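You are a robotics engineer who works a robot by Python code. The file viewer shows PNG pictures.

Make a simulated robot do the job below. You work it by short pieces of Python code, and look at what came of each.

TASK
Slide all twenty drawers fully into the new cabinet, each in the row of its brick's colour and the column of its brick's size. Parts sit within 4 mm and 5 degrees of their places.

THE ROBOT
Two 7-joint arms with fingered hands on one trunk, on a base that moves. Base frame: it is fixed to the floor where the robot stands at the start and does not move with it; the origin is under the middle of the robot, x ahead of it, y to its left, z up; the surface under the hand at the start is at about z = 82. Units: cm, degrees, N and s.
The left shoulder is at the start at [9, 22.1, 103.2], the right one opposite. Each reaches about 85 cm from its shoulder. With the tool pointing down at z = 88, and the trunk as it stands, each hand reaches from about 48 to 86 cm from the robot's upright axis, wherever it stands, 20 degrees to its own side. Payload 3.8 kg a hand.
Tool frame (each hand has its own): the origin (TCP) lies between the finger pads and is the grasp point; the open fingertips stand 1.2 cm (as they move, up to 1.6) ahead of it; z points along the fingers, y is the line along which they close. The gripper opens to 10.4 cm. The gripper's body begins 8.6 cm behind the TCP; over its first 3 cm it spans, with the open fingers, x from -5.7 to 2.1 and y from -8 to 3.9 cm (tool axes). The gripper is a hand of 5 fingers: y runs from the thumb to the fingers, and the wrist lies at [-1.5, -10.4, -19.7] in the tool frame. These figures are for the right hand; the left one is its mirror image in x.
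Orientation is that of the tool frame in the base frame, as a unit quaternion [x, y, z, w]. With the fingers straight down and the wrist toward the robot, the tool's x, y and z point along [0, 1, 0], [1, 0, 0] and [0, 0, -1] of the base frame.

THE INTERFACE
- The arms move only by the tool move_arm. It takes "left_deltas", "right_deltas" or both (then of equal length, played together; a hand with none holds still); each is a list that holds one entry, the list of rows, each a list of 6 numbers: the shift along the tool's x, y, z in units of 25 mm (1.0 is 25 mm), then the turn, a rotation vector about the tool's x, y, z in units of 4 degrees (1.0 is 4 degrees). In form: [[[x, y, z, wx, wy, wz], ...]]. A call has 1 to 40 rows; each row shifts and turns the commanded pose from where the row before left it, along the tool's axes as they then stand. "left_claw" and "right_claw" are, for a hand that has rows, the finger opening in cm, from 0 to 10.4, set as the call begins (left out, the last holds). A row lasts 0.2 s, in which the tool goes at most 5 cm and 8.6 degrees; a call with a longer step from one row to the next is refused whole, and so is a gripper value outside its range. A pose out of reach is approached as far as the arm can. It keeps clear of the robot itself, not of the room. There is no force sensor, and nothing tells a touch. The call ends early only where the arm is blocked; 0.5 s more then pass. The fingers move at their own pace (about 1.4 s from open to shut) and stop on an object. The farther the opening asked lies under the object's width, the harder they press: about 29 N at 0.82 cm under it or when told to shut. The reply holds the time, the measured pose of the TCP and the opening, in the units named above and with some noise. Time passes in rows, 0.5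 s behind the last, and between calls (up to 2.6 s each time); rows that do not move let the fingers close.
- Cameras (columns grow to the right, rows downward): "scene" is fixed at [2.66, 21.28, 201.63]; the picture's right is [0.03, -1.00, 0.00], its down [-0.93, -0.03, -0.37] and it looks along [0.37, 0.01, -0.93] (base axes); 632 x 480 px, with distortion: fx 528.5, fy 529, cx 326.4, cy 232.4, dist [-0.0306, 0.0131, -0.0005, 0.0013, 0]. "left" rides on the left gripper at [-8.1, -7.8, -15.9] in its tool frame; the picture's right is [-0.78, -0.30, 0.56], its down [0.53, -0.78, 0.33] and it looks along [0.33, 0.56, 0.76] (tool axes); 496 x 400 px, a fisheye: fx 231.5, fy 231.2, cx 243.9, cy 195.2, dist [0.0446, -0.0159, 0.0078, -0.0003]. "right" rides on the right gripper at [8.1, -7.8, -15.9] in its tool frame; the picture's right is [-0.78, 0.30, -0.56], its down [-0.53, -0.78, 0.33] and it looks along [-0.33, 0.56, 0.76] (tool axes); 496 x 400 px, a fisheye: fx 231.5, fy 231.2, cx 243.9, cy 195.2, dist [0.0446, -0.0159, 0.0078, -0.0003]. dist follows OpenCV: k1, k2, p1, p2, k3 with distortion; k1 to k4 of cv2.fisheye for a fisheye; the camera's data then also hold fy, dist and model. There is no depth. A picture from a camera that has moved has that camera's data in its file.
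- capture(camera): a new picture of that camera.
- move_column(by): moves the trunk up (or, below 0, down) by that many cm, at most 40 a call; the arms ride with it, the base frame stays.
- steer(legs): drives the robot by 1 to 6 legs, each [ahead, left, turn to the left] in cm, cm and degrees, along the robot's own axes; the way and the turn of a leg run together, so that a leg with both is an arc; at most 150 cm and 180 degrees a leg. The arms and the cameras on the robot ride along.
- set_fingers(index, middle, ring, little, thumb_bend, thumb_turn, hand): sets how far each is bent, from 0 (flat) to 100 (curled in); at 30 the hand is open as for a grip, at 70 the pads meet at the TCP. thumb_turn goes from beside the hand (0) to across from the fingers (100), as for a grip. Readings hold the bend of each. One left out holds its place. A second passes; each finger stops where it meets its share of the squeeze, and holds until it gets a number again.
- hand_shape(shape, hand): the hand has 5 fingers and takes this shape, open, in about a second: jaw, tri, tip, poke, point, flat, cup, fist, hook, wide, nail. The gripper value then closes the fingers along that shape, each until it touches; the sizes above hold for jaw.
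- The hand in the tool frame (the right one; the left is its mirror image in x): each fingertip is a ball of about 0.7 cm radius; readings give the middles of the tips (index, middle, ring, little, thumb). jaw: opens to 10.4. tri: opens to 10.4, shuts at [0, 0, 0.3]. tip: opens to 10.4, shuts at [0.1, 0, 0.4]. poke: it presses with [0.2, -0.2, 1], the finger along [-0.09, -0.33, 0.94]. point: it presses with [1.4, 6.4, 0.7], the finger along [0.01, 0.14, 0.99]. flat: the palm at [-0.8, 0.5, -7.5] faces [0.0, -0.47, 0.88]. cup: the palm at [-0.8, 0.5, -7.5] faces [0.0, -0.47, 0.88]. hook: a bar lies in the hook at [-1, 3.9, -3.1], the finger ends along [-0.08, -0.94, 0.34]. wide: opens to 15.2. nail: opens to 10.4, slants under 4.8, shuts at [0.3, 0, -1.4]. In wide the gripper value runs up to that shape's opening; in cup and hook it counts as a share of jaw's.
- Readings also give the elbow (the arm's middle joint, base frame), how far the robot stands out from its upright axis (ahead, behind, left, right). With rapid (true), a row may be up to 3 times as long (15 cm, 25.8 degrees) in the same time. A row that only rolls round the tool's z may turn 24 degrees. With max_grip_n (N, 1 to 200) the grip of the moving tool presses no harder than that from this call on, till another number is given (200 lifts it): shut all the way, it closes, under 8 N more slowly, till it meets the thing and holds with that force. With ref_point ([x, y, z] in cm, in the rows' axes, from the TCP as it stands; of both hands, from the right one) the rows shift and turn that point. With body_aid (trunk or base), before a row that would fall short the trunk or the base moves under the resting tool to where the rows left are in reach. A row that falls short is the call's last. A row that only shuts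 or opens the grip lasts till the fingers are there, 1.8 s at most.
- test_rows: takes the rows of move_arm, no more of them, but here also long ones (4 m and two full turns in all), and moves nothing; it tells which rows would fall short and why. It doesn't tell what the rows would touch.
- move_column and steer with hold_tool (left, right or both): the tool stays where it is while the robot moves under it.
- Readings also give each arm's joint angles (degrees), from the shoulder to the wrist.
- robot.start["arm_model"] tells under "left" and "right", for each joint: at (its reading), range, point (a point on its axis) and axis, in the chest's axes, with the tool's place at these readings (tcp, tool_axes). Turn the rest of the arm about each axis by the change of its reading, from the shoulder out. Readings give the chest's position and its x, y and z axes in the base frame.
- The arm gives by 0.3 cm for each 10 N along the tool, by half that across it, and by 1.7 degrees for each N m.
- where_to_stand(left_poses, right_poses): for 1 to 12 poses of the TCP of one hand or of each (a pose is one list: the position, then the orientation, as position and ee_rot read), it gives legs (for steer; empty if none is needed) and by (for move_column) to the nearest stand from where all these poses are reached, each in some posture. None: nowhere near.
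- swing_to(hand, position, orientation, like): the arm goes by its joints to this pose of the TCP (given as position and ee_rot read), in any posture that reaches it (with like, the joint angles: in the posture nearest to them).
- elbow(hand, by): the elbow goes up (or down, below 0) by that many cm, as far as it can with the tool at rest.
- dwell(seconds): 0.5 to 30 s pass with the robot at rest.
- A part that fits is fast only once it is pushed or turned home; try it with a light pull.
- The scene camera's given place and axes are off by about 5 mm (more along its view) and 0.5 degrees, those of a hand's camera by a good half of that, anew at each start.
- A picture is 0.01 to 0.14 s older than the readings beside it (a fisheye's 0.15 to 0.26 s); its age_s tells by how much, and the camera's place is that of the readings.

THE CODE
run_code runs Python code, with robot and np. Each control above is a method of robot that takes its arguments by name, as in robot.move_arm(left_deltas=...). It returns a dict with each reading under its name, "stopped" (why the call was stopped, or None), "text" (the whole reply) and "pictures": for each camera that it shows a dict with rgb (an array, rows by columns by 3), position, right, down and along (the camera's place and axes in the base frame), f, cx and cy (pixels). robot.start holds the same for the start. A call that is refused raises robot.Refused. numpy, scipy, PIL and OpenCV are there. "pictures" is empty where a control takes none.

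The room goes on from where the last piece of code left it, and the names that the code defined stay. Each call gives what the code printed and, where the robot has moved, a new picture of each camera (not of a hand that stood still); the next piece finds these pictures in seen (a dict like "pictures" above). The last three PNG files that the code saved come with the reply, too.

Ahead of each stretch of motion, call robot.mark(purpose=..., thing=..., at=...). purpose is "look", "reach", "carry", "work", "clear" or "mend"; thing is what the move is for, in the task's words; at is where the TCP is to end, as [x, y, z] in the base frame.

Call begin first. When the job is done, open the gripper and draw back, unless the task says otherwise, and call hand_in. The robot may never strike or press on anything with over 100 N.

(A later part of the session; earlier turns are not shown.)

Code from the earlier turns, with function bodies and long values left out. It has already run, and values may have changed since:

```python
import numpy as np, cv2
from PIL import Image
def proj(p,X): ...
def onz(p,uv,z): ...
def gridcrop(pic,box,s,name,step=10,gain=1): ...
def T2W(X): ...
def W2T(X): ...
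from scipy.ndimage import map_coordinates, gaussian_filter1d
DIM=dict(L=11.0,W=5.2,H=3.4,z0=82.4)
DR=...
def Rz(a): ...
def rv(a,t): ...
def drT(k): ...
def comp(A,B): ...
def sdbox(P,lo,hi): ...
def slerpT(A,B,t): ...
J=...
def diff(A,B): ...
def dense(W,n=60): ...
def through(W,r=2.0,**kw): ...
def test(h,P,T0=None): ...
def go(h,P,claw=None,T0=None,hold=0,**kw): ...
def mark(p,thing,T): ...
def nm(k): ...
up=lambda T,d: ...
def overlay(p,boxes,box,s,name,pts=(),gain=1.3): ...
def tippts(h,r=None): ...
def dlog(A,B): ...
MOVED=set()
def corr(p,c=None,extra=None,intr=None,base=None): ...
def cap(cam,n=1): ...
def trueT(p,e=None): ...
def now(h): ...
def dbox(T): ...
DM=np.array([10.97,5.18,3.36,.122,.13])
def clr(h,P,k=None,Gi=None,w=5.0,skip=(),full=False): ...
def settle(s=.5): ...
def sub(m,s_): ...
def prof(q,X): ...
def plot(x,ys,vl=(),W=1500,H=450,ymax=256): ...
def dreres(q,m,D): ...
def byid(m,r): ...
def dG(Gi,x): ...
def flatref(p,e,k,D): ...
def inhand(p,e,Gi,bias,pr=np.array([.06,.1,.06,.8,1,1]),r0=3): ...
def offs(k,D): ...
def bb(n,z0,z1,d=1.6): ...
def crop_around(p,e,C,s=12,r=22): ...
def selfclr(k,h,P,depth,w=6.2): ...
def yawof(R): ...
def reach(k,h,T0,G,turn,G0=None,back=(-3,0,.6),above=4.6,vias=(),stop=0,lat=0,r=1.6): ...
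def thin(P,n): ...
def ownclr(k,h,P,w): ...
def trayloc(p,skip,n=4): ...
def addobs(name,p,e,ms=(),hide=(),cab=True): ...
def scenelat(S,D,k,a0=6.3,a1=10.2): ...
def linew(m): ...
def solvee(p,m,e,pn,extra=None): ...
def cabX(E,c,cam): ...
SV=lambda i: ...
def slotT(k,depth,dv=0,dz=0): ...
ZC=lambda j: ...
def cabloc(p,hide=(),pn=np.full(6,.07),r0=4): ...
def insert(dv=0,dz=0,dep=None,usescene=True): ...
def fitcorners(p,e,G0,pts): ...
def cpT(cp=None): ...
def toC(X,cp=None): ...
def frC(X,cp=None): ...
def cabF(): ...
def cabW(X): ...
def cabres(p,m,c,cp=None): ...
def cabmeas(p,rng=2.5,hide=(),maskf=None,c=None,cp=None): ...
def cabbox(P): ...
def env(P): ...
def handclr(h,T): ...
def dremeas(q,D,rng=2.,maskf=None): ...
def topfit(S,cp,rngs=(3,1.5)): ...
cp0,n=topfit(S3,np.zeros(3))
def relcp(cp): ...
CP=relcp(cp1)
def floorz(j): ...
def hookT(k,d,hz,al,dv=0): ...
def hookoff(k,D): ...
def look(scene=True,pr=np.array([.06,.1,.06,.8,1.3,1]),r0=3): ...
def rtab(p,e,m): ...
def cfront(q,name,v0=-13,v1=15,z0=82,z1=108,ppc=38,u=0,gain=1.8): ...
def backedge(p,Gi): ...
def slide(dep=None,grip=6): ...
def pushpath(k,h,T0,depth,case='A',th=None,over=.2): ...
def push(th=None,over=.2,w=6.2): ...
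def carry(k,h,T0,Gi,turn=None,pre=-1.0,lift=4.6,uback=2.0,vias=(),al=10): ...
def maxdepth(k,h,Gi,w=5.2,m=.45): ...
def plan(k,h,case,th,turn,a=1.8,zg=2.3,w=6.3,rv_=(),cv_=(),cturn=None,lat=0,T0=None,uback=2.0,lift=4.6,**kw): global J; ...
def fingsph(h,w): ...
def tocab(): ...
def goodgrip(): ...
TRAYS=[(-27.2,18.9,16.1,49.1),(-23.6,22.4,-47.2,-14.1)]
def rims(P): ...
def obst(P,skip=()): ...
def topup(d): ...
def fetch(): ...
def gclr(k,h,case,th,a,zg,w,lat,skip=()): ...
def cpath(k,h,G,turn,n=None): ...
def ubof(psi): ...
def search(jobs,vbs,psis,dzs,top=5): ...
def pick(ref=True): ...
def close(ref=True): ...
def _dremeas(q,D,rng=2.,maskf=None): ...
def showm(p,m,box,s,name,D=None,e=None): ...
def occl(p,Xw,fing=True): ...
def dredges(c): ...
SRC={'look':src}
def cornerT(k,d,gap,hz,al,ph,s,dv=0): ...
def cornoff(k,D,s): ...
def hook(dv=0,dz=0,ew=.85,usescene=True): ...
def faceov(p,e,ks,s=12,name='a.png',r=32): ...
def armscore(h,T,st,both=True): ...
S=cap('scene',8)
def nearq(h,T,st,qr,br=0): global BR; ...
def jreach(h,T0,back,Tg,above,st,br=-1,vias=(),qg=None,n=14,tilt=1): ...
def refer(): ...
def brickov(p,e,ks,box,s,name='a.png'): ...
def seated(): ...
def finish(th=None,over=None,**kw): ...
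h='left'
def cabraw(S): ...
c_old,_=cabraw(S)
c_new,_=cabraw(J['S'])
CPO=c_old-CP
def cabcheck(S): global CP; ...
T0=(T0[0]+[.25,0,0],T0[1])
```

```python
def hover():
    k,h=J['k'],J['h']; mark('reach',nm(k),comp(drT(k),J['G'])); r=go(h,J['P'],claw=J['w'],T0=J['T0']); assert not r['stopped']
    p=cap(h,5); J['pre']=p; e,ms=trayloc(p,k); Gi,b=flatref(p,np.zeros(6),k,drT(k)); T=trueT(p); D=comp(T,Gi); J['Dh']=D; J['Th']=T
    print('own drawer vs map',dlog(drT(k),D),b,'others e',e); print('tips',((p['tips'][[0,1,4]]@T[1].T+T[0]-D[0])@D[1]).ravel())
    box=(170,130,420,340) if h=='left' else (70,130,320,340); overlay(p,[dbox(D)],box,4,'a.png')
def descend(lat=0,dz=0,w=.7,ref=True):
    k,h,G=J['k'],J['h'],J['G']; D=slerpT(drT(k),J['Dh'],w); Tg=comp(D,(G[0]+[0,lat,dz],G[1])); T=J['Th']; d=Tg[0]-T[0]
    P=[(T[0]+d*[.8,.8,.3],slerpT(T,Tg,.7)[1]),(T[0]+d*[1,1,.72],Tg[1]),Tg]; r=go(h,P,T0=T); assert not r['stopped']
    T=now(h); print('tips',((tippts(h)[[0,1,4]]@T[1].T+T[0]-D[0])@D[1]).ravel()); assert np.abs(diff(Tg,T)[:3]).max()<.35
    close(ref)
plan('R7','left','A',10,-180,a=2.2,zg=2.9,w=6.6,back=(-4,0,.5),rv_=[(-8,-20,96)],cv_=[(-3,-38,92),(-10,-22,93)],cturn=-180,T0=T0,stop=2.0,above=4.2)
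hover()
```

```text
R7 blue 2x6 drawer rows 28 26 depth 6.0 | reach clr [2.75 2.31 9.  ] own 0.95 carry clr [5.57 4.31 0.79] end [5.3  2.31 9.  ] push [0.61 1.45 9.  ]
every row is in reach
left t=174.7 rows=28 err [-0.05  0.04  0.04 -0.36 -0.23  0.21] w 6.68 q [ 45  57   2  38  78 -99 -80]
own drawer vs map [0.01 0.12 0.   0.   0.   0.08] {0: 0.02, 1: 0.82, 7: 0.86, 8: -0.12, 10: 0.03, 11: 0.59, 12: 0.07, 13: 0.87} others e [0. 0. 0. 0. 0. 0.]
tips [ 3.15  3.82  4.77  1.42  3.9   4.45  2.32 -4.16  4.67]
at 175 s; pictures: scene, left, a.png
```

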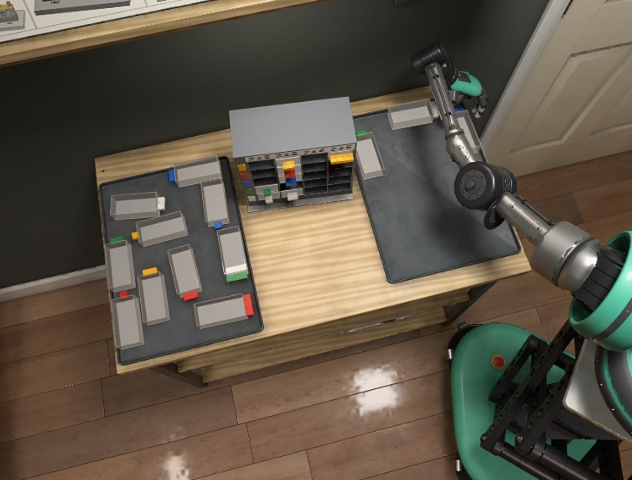

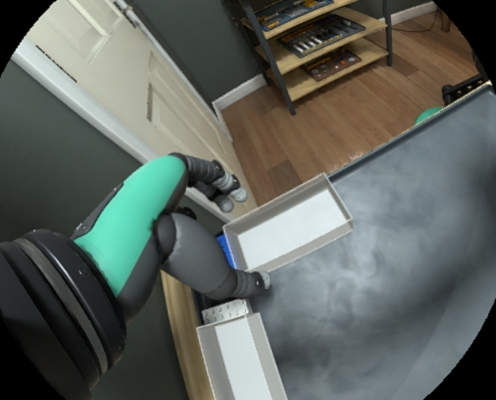

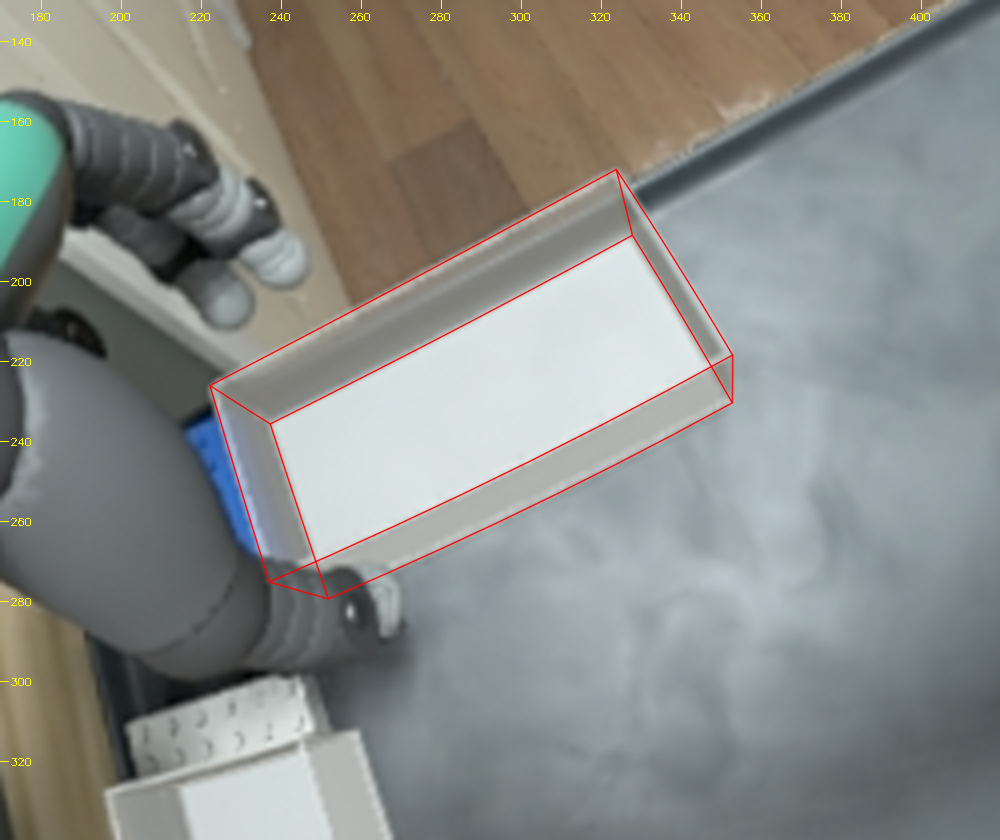

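```python
descend()
if goodgrip(): tocab()
```

```text
left t=175.7 rows=3 err [-0.25  0.08  0.24  0.31  0.02 -0.33] w 6.68 q [ 47  56   1  34  76 -98 -83]
tips [ 3.39  3.89  2.92  1.66  3.98  2.6   2.5  -4.09  2.92]
width 4.68 [[-0.89, 2.9, 0.38], [0.93, 2.87, 0.4]] [0.02, -3.44, 0.23]
e [0. 0. 0. 0. 0. 0.] [] moved [ 0.29 -0.2   0.   -0.   -0.    0.05] vs plan [ 0.04 -0.2  -0.2   0.31  0.03  0.32] {0: -0.13, 1: 0.62, 7: 0.7, 8: 0.08, 10: 0.25, 11: 0.48} tips y [ 3.11  3.09 -3.22]
[5.75 4.49 0.79] every row is in reach
left t=182.8 rows=26 err [ 0.08 -0.17 -0.23  0.2  -0.05  0.09] w 4.56 q [-20  14  94 120  19 -91  51]
cabinet [ 0. -0. -0.] 76
e [-0.03 -0.01 -0.06 -0.04  0.09  0.13] n 152 rms 0.28 slip [ 0.01  0.01 -0.01  0.4   0.03  0.57] {0: (12, 0.05), 1: (18, 0.04), 7: (13, 0.0), 8: (14, 0.05), 10: (11, 0.02), 11: (8, 0.04)}
corner: vision [-0.79  0.33 -0.01  0.56  9.95 -7.47] kinem [-0.72  0.35  0.14  0.54  9.97 -7.41] scene [-0.08, 0.08, 24.0]
at 183 s; pictures: scene, left, a.png
```

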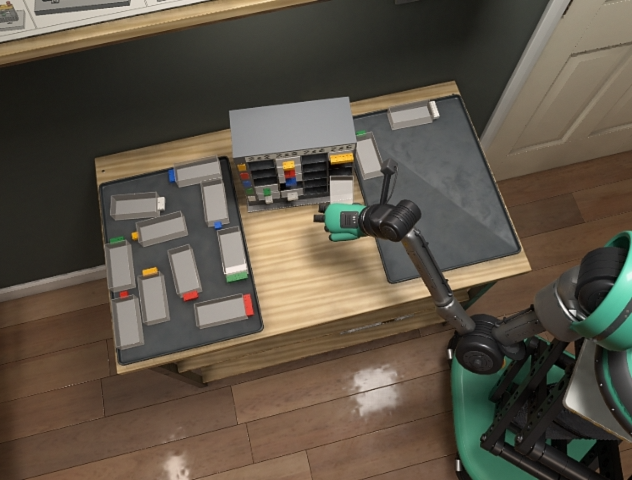

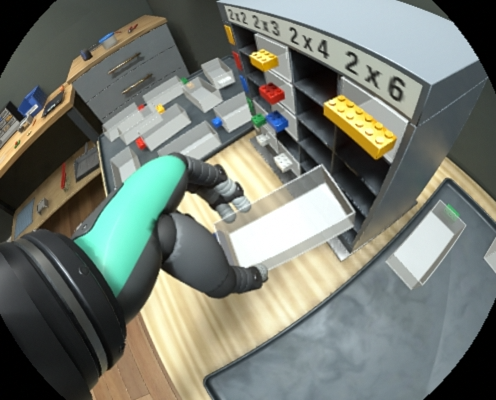

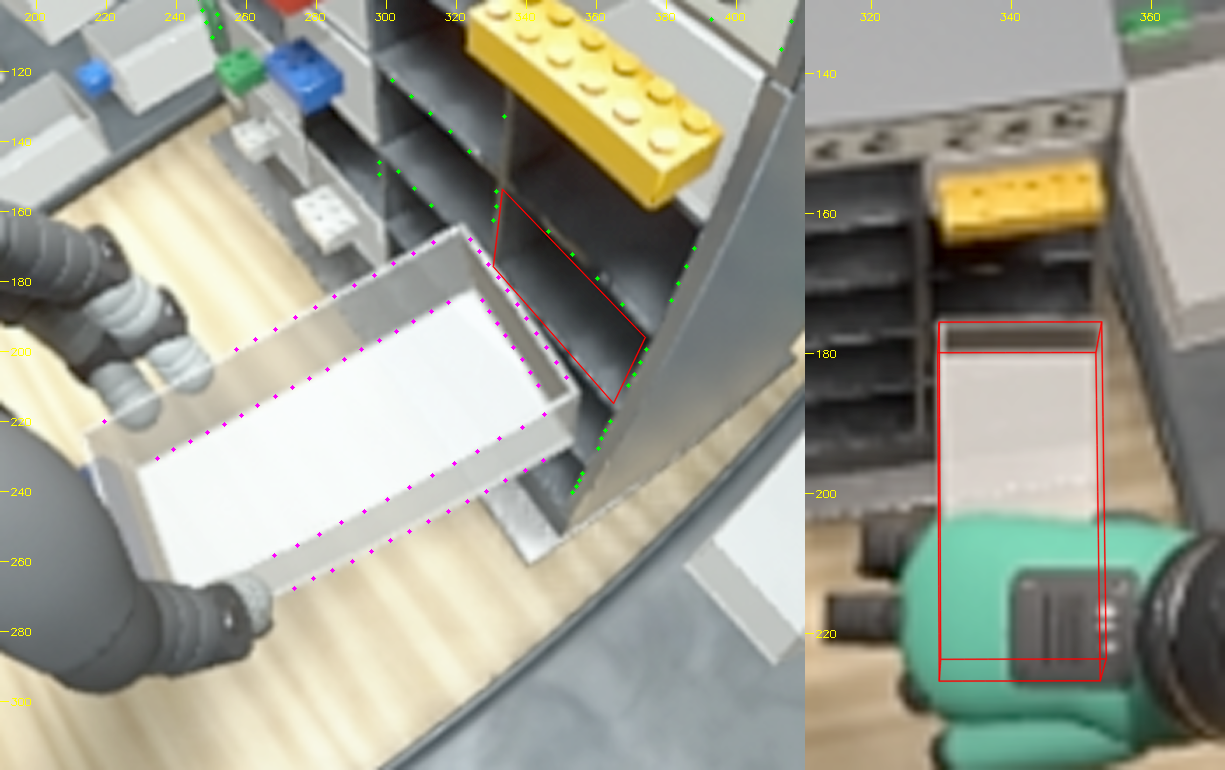

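```python
J['dep']=min(maxdepth(J['k'],h,J['Gn'],m=.6),6); print(J['dep']); finish(th=22)
```

```text
6
dv 0.04 [5.14 5.72 9.  ]
left t=185.3 rows=8 err [-0.02 -0.17  0.19 -0.2  -0.2   0.23] w 4.6 q [ -21   26   86  116   10 -105   59]
far edge (0.05, 69.4) (-0.37, 90.6) slip [-0.   -0.01 -0.01  0.23  0.22 -0.14] {0: (9, 0.08), 1: (17, 0.0), 7: (12, -0.03), 8: (13, 0.15)}
at entry [ 1.31 -0.06  0.07  0.06  0.38 -0.26]
cabinet [ 0. -0. -0.] 76
NOT ENTERED AS EXPECTED
at 185 s; pictures: scene, left, b.png
```

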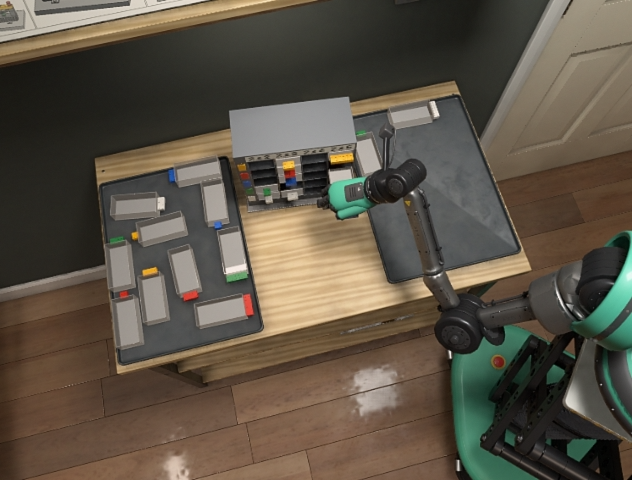

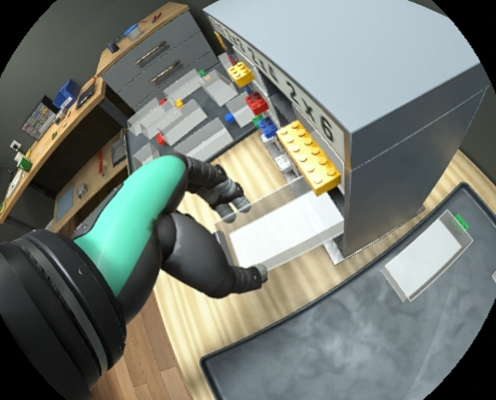

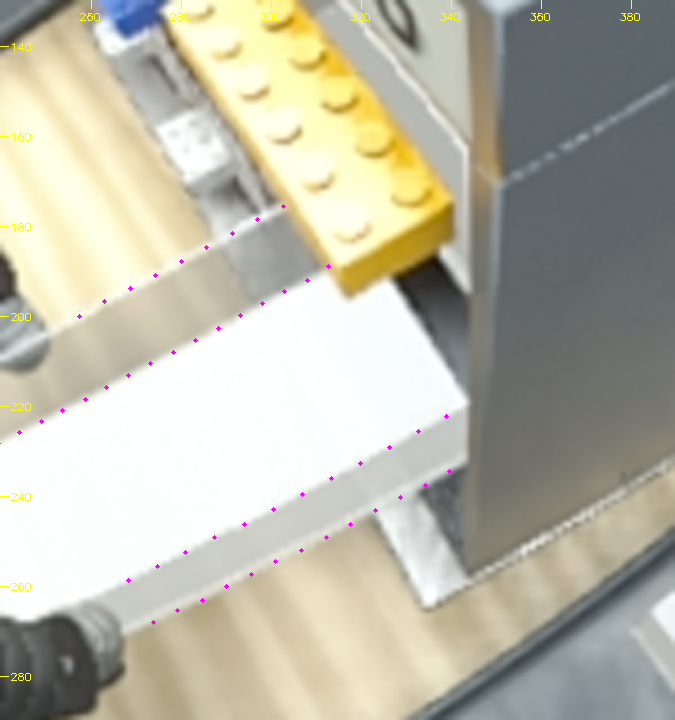

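```python
def frontedge(p,Gi):
    q=corr(p); D=comp(trueT(p),Gi); a=np.arange(-.7,1.6,.02); sg=np.sign((D[1].T@(W2T(q['position'])-D[0]))[1]); A,Y=np.meshgrid(a,-sg*np.linspace(1.2,2.2,7),indexing='ij')
    uv=proj(q,T2W(np.stack([A,Y,0*A+DM[4]],-1).reshape(-1,3)@D[1].T+D[0])).astype(np.float32).reshape(*A.shape,2); pf=cv2.remap(q['rgb'].min(2).astype(np.float32),uv[...,0],uv[...,1],cv2.INTER_CUBIC).mean(1)
    g=gaussian_filter1d(pf,3,order=1)*5; g[:3]=0; i=len(g)-1-np.argmax(g[::-1]>max(.45*g.max(),6)); j=max(i-12,0); i=j+g[j:i+1].argmax(); return round(float(a[i]-DM[3]),2),round(float(g[i]),1)
f0,f1=frontedge(J['p'],J['Gn']),frontedge(J['p1'],J['Gn']); print(f0,f1)
Image.fromarray(np.hstack([gridcrop(J[n],(200,200,260,275),8,None,gain=1.2) for n in ('p','p1')])).save('a.png')
src=SRC['hook'].replace("free=((abs(b1[0]-b0[0])<.3 and b1[1]>10) or","f0,f1=(frontedge(J['p'],Gn),frontedge(p,Gn)) if A else (0,0); print('front edge',f0,f1)\n    free=((abs(f1[0]-f0[0])<.15 and min(f1[1],f0[1])>8 and abs(f0[0])<.35) or"); exec(src); SRC['hook']=src
if abs(f1[0]-f0[0])<.15 and abs(f0[0])<.35:
    J['ok']=True
    if slide(): push(th=22,over=.45)
```

```text
(-0.18, 40.6) (-0.18, 42.6)
left t=186.7 rows=5 err [-0.04  0.05  0.19 -0.02  0.05 -0.21] w 4.57 q [ -20   34   81  107    9 -104   63]
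cabinet [ 0.  0. -0.] 75
depth 5.87
[1.67 1.12 9.  ] 0.3 every row is in reach
left t=190.8 rows=11 err [ 0.04  0.18  0.05 -0.15  0.2   0.82] w 6.24 q [-15  23  78 119   4 -99  69]
cabinet [ 0.   -0.   -0.01] 76
tip vs front [-2.19  0.17  1.6 ]
at 191 s; pictures: scene, left, a.png, c.png, d.png
```

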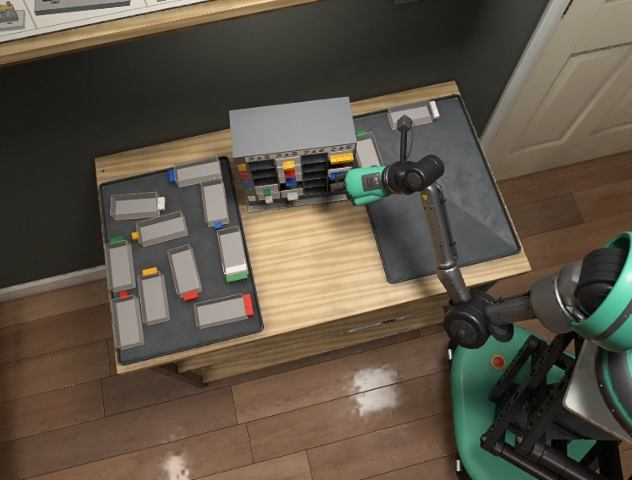

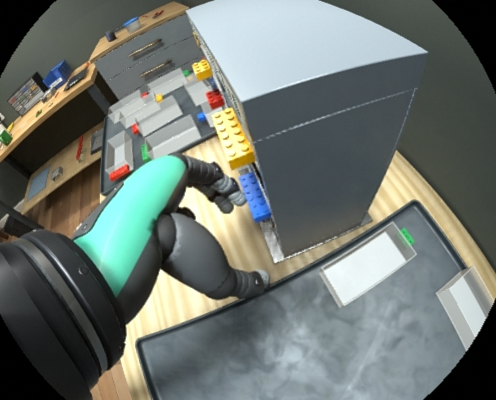

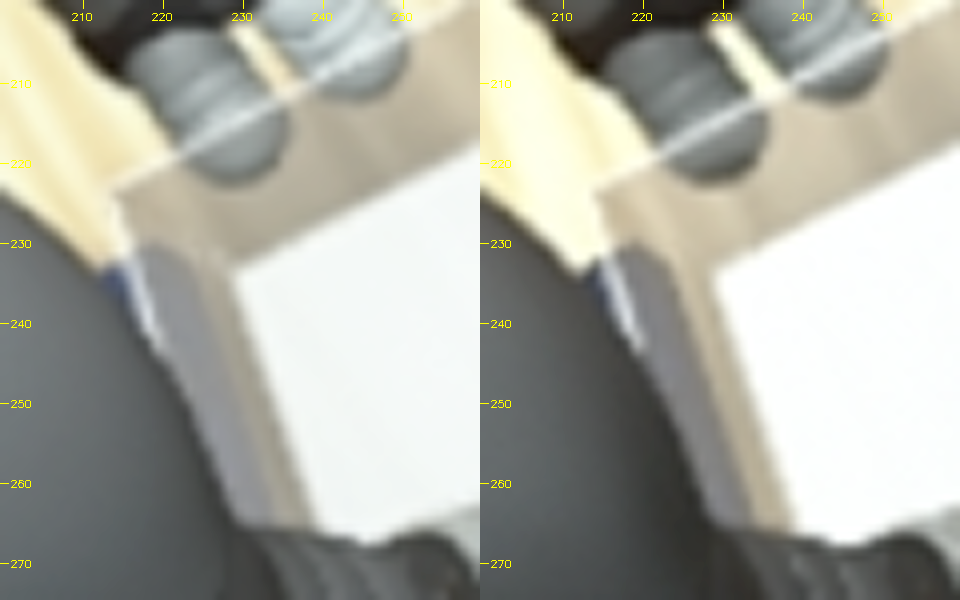

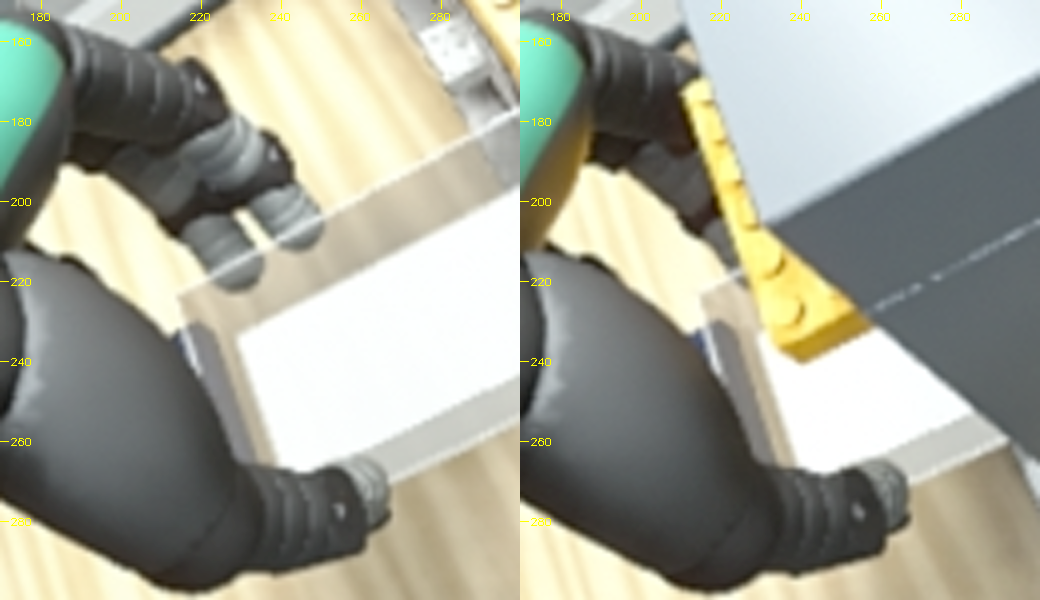

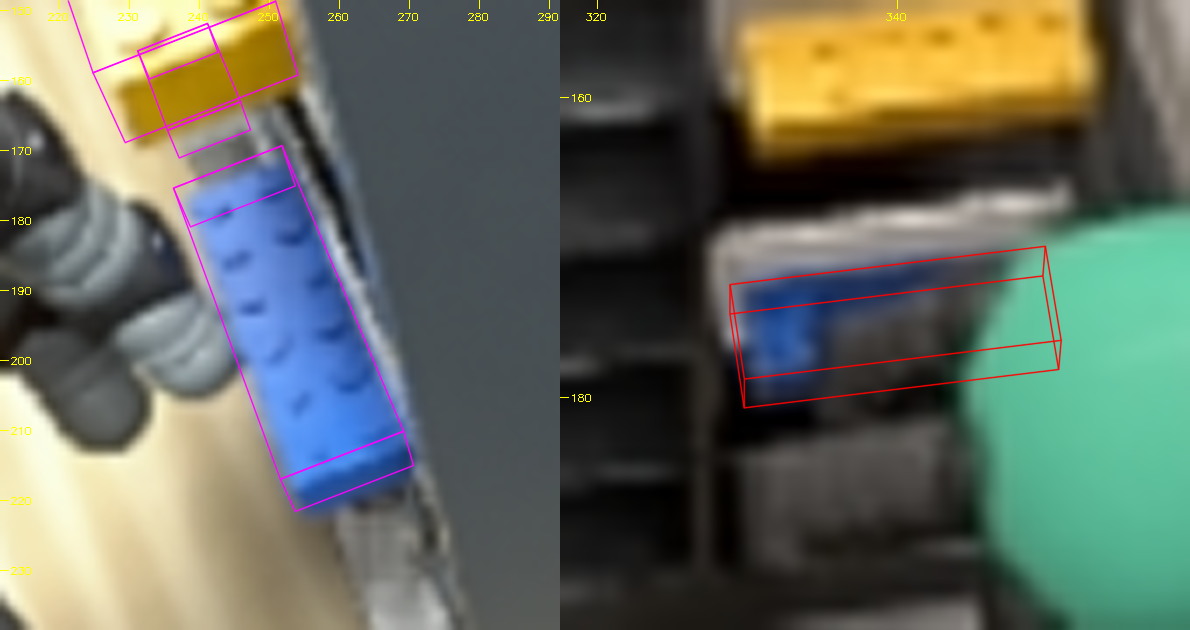

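```python
print(TRAYS,DR['R4'],tippts(h))
def tipT(tip,yaw,lean,pit=8):
    """left hand, wrist toward the robot; index tip at tip; lean>0: top to the left"""
    R=Rz(yaw)@rv([1,0,0],-np.radians(lean))@rv([0,1,0],np.radians(pit))@np.array([[0,1,0],[1,0,0],[0,0,-1.]]); return np.array(tip,float)-R@tippts(h)[0],R
z0=DIM['z0']; Tq=tipT([6.2,-19.1,z0+1.5],0,-8); print(Tq[1].round(2),(tippts(h)[[0,1,4]]@Tq[1].T+Tq[0]-[0,0,z0]).round(2))
path=[[6.2,-19.1],[5.0,-20.2],[3.6,-24],[3.2,-29],[4,-34],[6,-38.5]]
def simdrag(path,c):
    x=np.array(drT('R4')[0][:2]+drT('R4')[1][:2,0]*5.1); a=np.radians(DR['R4'][2]); rb=np.array([5.0,1.6]); out=[]
    R2=lambda a:np.array([[np.cos(a),-np.sin(a)],[np.sin(a),np.cos(a)]]); pts=np.array([x+R2(a)@rb]+path[2:])
    for A,B in zip(pts[:-1],pts[1:]):
        for t in range(40):
            v=(B-A)/40; r=R2(a)@rb; w=(r[0]*v[1]-r[1]*v[0])/(c*c+r@r); x=x+v-w*np.array([-r[1],r[0]]); a+=w
            out.append((np.array([[-5.1,2.6],[-5.1,-2.6],[-6.7,-1.2],[-6.7,1.2],[5.9,2.6],[5.9,-2.6]])@R2(a).T+x))
    out=np.array(out); return x+R2(a)@[.4,0],np.degrees(a),out[...,1].max(),out[...,0].max()
for c in (3.5,6): print(simdrag(path,c))
T0=now(h); T0=(T0[0]+[.15,0,0],T0[1]); A=(T0[0]+[-4,0,0],T0[1]); B=up(Tq,4.5); W=[T0,A]+[( (A[0]*(1-t)+B[0]*t+np.array([-2.5,-2.5,0])*np.sin(np.pi*t)),slerpT(A,B,t)[1]) for t in np.linspace(0,1,9)[1:]]+[Tq]
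P1=through(W,r=1.5,vend=.25); W2=[Tq]+[tipT([*p_,z0+1.5],-20*t,-8+16*t) for p_,t in zip(path[1:],(0,.2,.5,.8,1))]; P2=through(W2+[up(W2[-1],4.2)],r=1.0,v=1.8)
print(len(P1),len(P2),clr(h,dense(P1[1:],2),'R4',w=6.3),clr(h,dense(P2,2),'R4',w=6.3)); print(test(h,thin(P1,20)+thin(P2,20),T0))
S_=fingsph(h,6.3); Dq=drT('R4')
for T in P1[-6:]:
    X=(S_[:,:3]@T[1].T+T[0]-Dq[0])@Dq[1]; print(round(min((sdbox(X,lo,hi)-S_[:,3]).min() for lo,hi in (([0,2.47,0],[11,2.59,3.36]),([0,-2.59,0],[11,-2.47,3.36]),([10.85,-2.6,0],[10.97,2.6,3.36]),([0,-2.6,0],[11,2.6,.13]))),2),end=' ')
```

```text
[(-27.2, 18.9, 16.1, 49.1), (-23.6, 22.4, -47.2, -14.1)] [np.float64(9.823899465776192), np.float64(-18.342160294080557), np.float64(180.4466168626971), 'green', 3] [[-0.6   3.73  0.38]
 [ 0.96  3.84  0.44]
 [ 2.51 -0.67 -5.43]
 [ 3.72 -0.79 -6.17]
 [-0.02 -3.94  0.35]]
[[ 0.    0.99 -0.14]
 [ 0.99  0.02  0.14]
 [ 0.14 -0.14 -0.98]] [[  6.2  -19.1    1.5 ]
 [  6.3  -17.54   1.64]
 [ -1.39 -18.68   2.67]]
(array([  5.45, -33.64]), np.float64(257.50048780351807), np.float64(-15.666587740682608), np.float64(16.87173188038933))
(array([  6.73, -33.67]), np.float64(242.3704324434634), np.float64(-15.731191954552429), np.float64(16.873981154959722))
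17 16 [1.44 0.89 9.  ] [1.94 0.76 9.  ]
every row is in reach
3.46 2.77 2.42 1.04 0.53 0.32
at 191 s; pictures: scene
```

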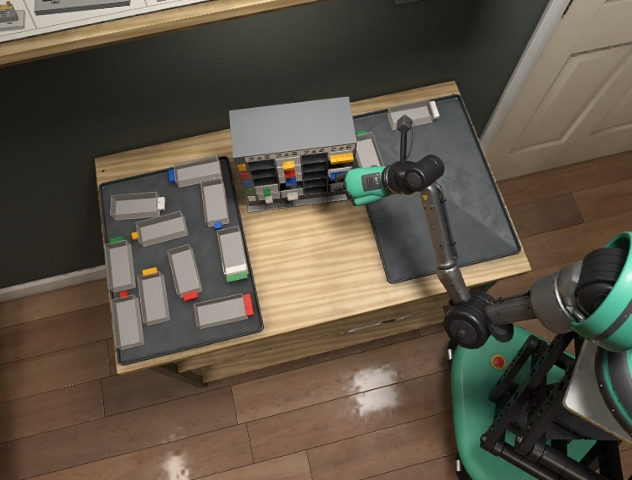

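```python
Tq=tipT([6.3,-18.8,z0+1.6],0,-8); B=up(Tq,4.5); W=[T0,A]+[( (A[0]*(1-t)+B[0]*t+np.array([-3,-3,0])*np.sin(np.pi*t)),slerpT(A,B,t)[1]) for t in np.linspace(0,1,9)[1:]]+[Tq]
P1=through(W,r=1.5,vend=.25); W2=[Tq]+[tipT([*p_,z0+1.6],-20*t,-8+16*t) for p_,t in zip(path[1:],(0,.2,.5,.8,1))]; E_=W2[-1]
P2=through(W2+[(E_[0]+[.1,.7,1],E_[1]),(E_[0]+[.3,1.5,4.6],E_[1])],r=.8,v=1.8)
c=clr(h,dense(P1[1:]+P2,2),'R4',w=6.3); tx=test(h,thin(P1,20)+thin(P2,20),T0); print(c,tx); assert c.min()>.7 and tx.startswith('every')
mark('reach',nm('R4'),Tq); r=go(h,P1,T0=T0); T1=now(h); assert not r['stopped'] and np.abs(diff(Tq,T1)[:3]).max()<.55
mark('work',nm('R4'),E_); r=go(h,P2,T0=T1); MOVED.add('R4')
S=cap('scene',6); cabcheck(S); p=cap(h,5)
```

```text
[1.2  0.86 9.  ] every row is in reach
left t=194.6 rows=17 err [ 0.07 -0.15  0.12  0.01 -0.15 -0.83] w 6.25 q [-32  33  66 102  43 -77   0]
left t=198.2 rows=16 err [-0.14 -0.05 -0.14 -0.15 -0.23  0.25] w 6.25 q [-24  38  59 108  60 -85   0]
cabinet [-0.   -0.    0.01] 76
at 198 s; pictures: scene, left
```

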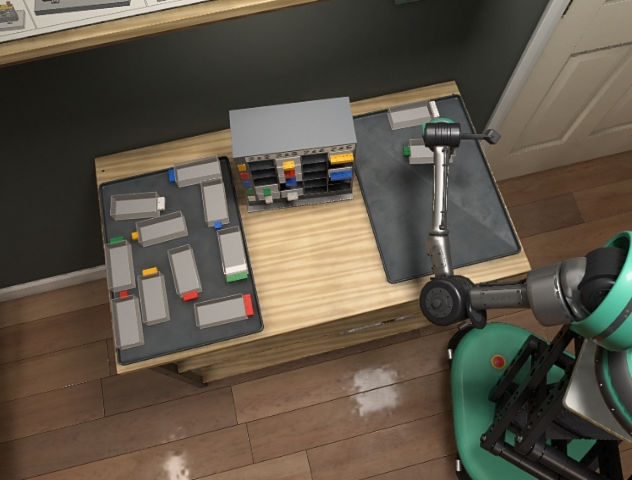

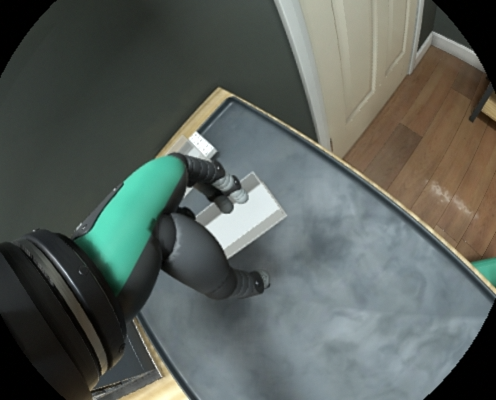

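```python
q=corr(p); c1,c2=[W2T(onz(q,np.array(a,float),z0+DM[2])) for a in ([252.5,172.5],[286.5,215])]; c1,c2=np.ravel(c1),np.ravel(c2); print(c1,c2,np.linalg.norm(c1-c2))
y_=(c1-c2)[:2]; y_/=np.linalg.norm(y_); x_=np.array([y_[1],-y_[0]]); DR['R4'][:3]=[*((c1+c2)[:2]/2-x_*5.47),np.degrees(np.arctan2(x_[1],x_[0]))]; print(DR['R4'])
J['k']='R4'; Gi,b=flatref(p,np.zeros(6),'R4',drT('R4')); D=comp(trueT(p),Gi); print(dlog(drT('R4'),D),b); c_=D[0]+D[1][:,0]*5.5; DR['R4'][:3]=[c_[0],c_[1],yawof(D[1])]; print(DR['R4'])
overlay(p,[dbox(drT('R4')),dbox(drT('R5'))],(150,110,320,290),4,'a.png'); overlay(S,[dbox(drT('R4')),dbox(drT('R5'))],(380,90,470,180),7,'b.png')
plan('R4','left','A',25,0,a=1.8,zg=2.35,w=7,back=(0,0,0),above=3.6,cv_=[(-9,-22,92)],cturn=-100,r=1.2)
```

```text
[  8.61 -39.91  85.71] [  2.56 -38.9   85.71] 6.127505548512093
[np.float64(6.484607488848871), np.float64(-34.011639341752826), np.float64(-99.44357579861892), 'green', 3]
[-7.02 -0.44 -0.    0.   -0.   -2.6 ] {}
[np.float64(7.200626128337232), np.float64(-27.033188640255638), np.float64(-102.04779469707083), 'green', 3]
R4 green 2x3 drawer rows 8 16 depth 6.0 | reach clr [-5.    1.08  9.  ] own 0.83 carry clr [-4.21  4.7   0.85] end [-5.    1.08  9.  ] push [1.75 0.87 9.  ]
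every row is in reach
at 198 s; pictures: scene, a.png, b.png
```

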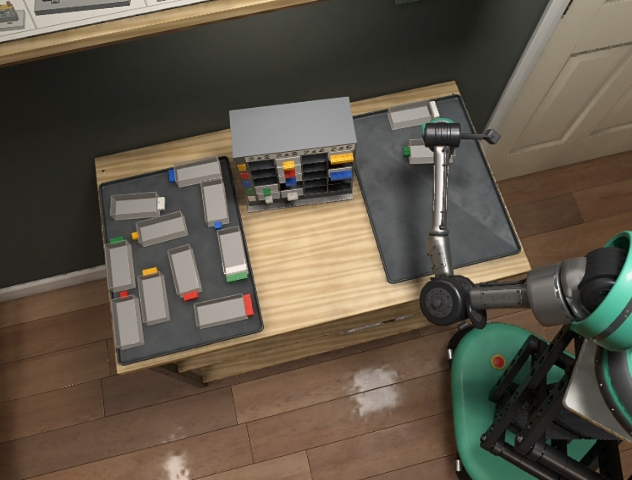

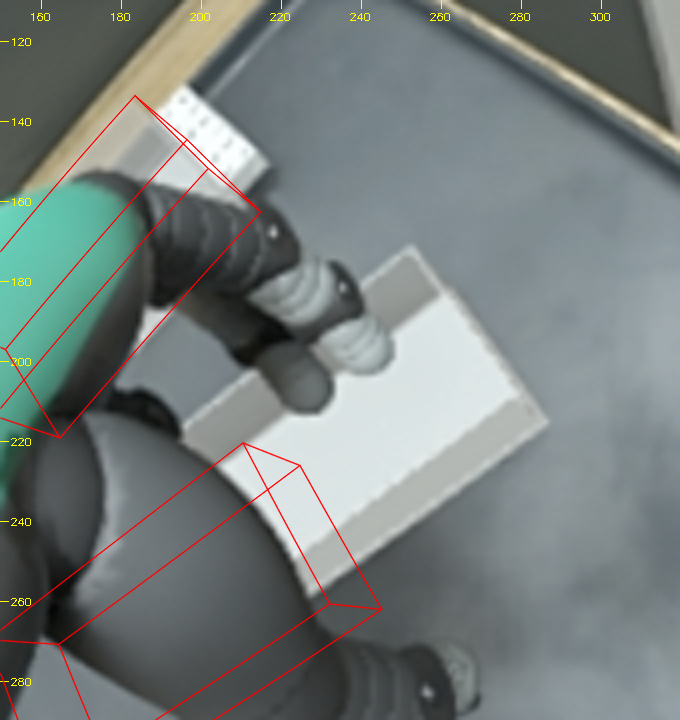

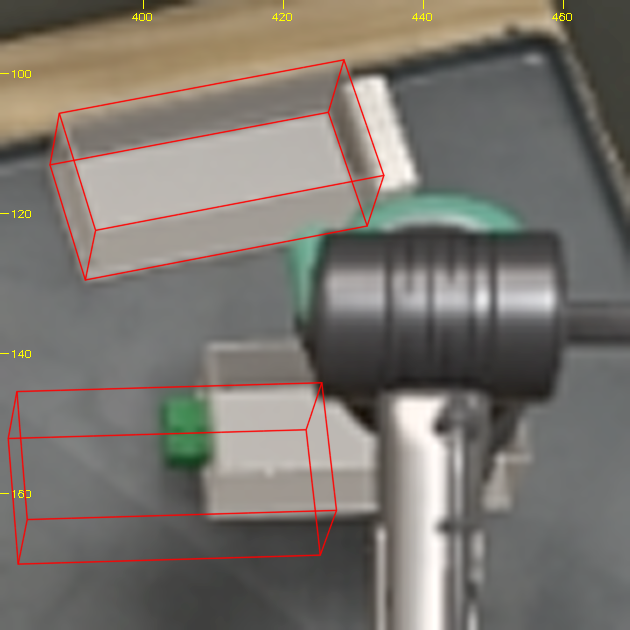

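```python
c1,c2=np.ravel(W2T(onz(q,np.array([252.5,172.]),z0+DM[2]))),np.ravel(W2T(onz(q,np.array([286.5,215]),z0))); print(c1,c2,np.linalg.norm((c1-c2)[:2]))
y_=(c1-c2)[:2]; y_/=np.linalg.norm(y_); x_=np.array([y_[1],-y_[0]]); DR['R4'][:3]=[*((c1+c2)[:2]/2-x_*5.47),np.degrees(np.arctan2(x_[1],x_[0]))]; print(DR['R4'])
Gi,b=flatref(p,np.zeros(6),'R4',drT('R4')); D=comp(trueT(p),Gi); print(dlog(drT('R4'),D),b); assert len(b)>2; c_=D[0]+D[1][:,0]*5.5; DR['R4'][:3]=[c_[0],c_[1],yawof(D[1])]; print(DR['R4'])
overlay(p,[dbox(drT('R4')),dbox(drT('R5'))],(150,110,320,290),4,'a.png'); overlay(S,[dbox(drT('R4')),dbox(drT('R5'))],(380,90,470,180),7,'b.png')
for th in (25,18): plan('R4','left','A',th,0,a=1.8,zg=2.35,w=7,back=(0,0,0),above=3.6,cv_=[(-7,-27,92),(-11,-12,92)],cturn=-100,r=1.2)
```

```text
[  8.65 -39.95  85.71] [  3.68 -38.95  82.35] 5.068247170989432
[np.float64(7.247341869556079), np.float64(-34.089117981288815), np.float64(-101.38641414043546), 'green', 3]
[ 0.17  0.01 -0.   -0.    0.   -0.37] {0: -0.86, 7: 0.28, 8: -0.17}
[np.float64(7.222757770752089), np.float64(-34.276237561424956), np.float64(-101.75865086558852), 'green', 3]
R4 green 2x3 drawer rows 7 16 depth 6.0 | reach clr [1.28 1.08 9.  ] own 0.83 carry clr [1.35 4.9  0.85] end [1.28 1.08 9.  ] push [1.75 0.87 9.  ]
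every row is in reach
R4 green 2x3 drawer rows 7 16 depth 6.0 | reach clr [3.45 1.16 9.  ] own 0.83 carry clr [3.52 5.06 0.85] end [3.45 1.16 9.  ] push [0.7  0.64 9.  ]
every row is in reach
at 198 s; pictures: scene, a.png, b.png
```

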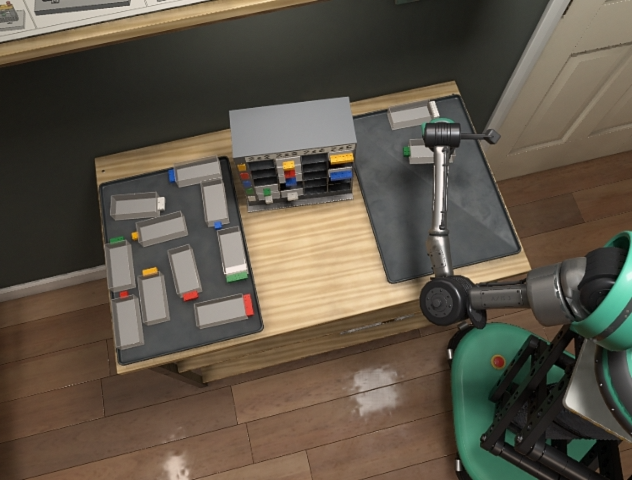

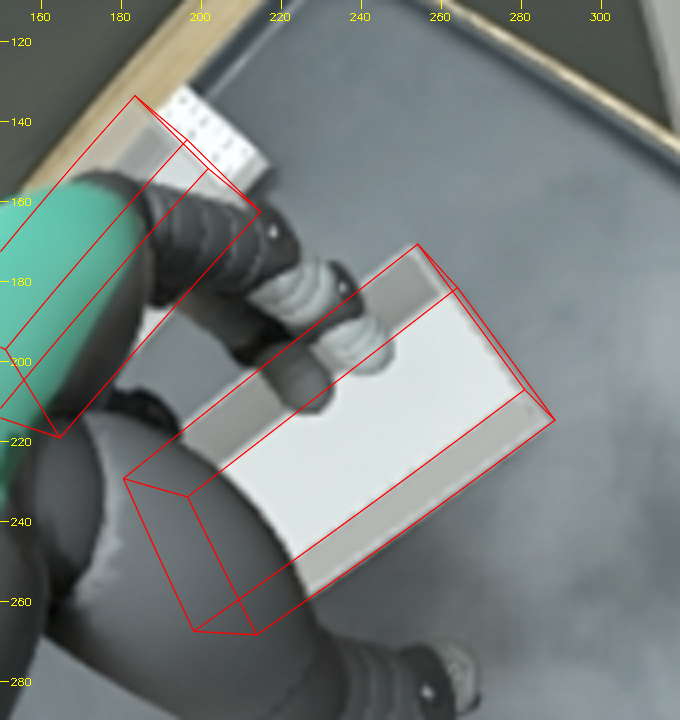

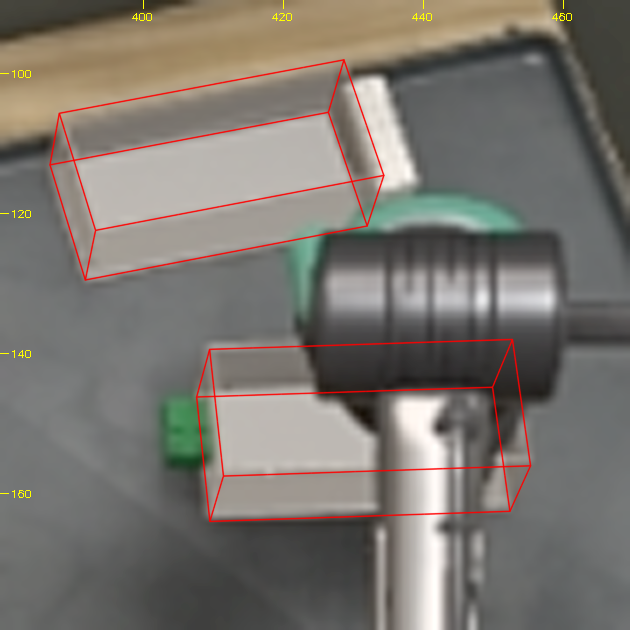

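```python
plan('R4','left','A',20,0,a=1.9,zg=2.35,w=7,back=(0,0,0),above=3.6,cv_=[(-7,-27,92),(-11,-12,92)],cturn=-100,r=1.2)
fetch()
```

```text
R4 green 2x3 drawer rows 7 16 depth 6.0 | reach clr [2.92 1.14 9.  ] own 0.83 carry clr [2.99 5.03 0.85] end [2.92 1.14 9.  ] push [0.9  0.71 9.  ]
every row is in reach
left t=199.9 rows=7 err [-0.02 -0.11 -0.02 -0.08  0.28 -0.14] w 7.01 q [-16  35  61  90  64 -74  -9]
tips [ 3.04  4.16  2.28  1.26  4.24  1.53  2.14 -4.3   2.08]
width 4.68 [[-0.87, 3.02, 0.37], [0.83, 3.03, 0.34]] [0.06, -3.27, 0.22]
e [0. 0. 0. 0. 0. 0.] [] moved [ 0.04 -0.07  0.   -0.    0.    0.62] vs plan [-0.07 -0.06  0.04  0.25  0.08  0.73] {0: -0.06, 1: 0.8, 7: 0.94, 8: 0.04, 10: 0.25, 11: 0.54} tips y [ 3.12  3.14 -3.16]
[3.05 4.99 0.85] every row is in reach
left t=205.2 rows=16 err [0.12 0.27 0.45 0.17 0.27 0.02] w 4.57 q [-26  19 101  94  34 -68  42]
cabinet [-0.   -0.01  0.02] 76
e [-0.02 -0.06 -0.01  0.03  0.01  0.22] n 115 rms 0.38 slip [ 0.03 -0.01  0.02 -0.06  0.05  0.  ] {0: (12, 0.0), 1: (15, 0.01), 7: (11, 0.04), 8: (12, 0.05), 10: (11, -0.01), 11: (8, -0.01)}
corner: vision [-0.7   0.16  0.61  0.17  9.66 -8.07] kinem [-0.79  0.24  0.78  0.17  9.62 -8.03] scene [-0.03, -0.18, 24.0]
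at 206 s; pictures: scene, left, a.png
```

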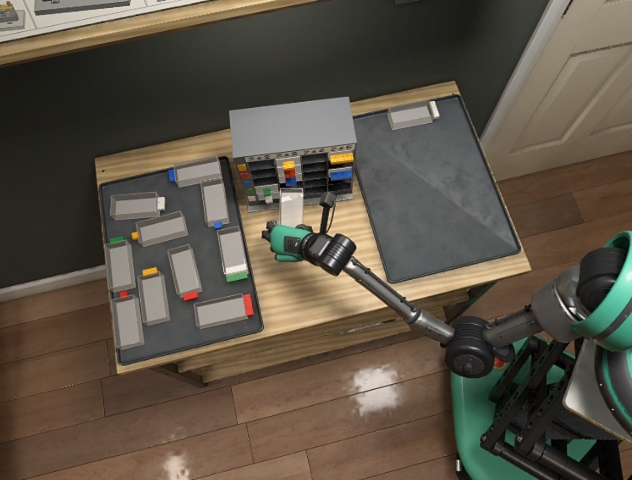

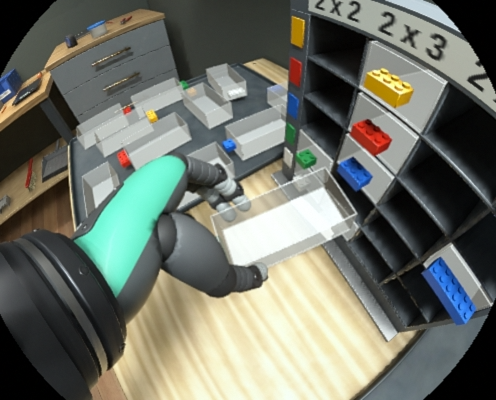

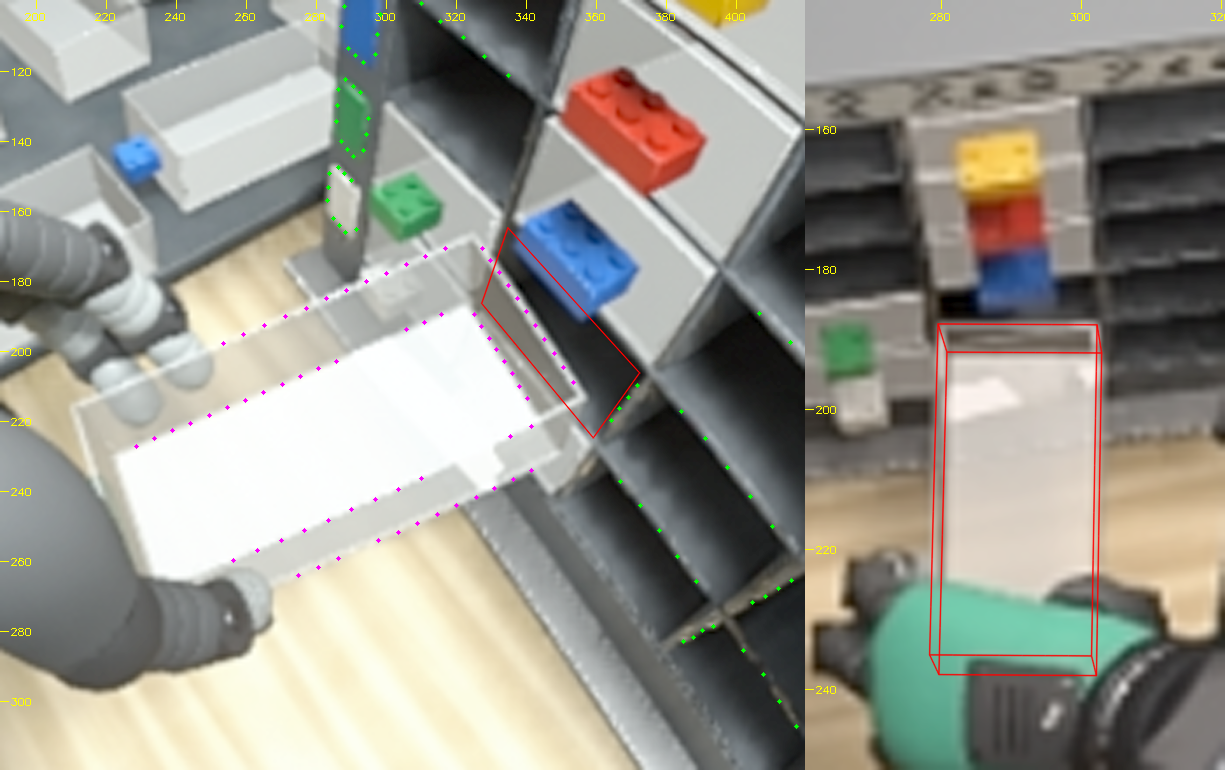

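```python
CORN=[(.08,.48,.5,10,8),(.35,.4,.42,10,8),(.41,-.02,-.02,10,8),(.46,-.1,-.08,9.2,7.2),(.58,-.1,-.08,5.5,4.5),(.9,-.06,-.06,2.5,2),(1.4,.05,0,.4,.3)]
src=SRC['hook'].replace("(-.35,.35,.35,10,8)","(-.35,.45,.48,10,8)"); exec(src); SRC['hook']=src
src=SRC['carry'].replace("pre,.35,.35,al","pre,.45,.45,al"); exec(src); SRC['carry']=src
J['dep']=min(maxdepth(J['k'],h,J['Gn'],m=.6),6); print(J['dep']); finish(th=32)
```

```text
5.800000000000004
dv 0.01 [4.58 4.67 9.  ]
left t=207.6 rows=8 err [ 0.08 -0.02  0.    0.1  -0.31  0.17] w 4.57 q [-26  25  94  95  19 -78  56]
far edge (0.05, 53.7) (-0.99, 24.9) slip [-0.   -0.02  0.01  0.37 -0.95 -0.29] {0: (11, -0.06), 1: (13, 0.02), 7: (13, 0.03), 8: (12, 0.11)}
at entry [ 1.55  0.11  0.05  0.51  1.68 -0.47]
cabinet [-0.   -0.01  0.01] 76
front edge (-0.14, 40.9) (-0.12, 50.6)
left t=208.9 rows=5 err [-0.17 -0.08 -0.11  0.07  0.01 -0.21] w 4.53 q [-24  32  90  89  16 -79  59]
cabinet [-0.01 -0.   -0.03] 73
depth 5.67
[1.54 1.18 9.  ] 0.51 every row is in reach
left t=213.0 rows=11 err [-0.22 -0.15  0.42 -0.2   0.18  0.57] w 6.32 q [-18  22  89 101  14 -74  64]
cabinet [ 0.   -0.01  0.01] 76
tip vs front [-2.4  -0.19  1.9 ]
at 213 s; pictures: scene, left, b.png, c.png, d.png
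```

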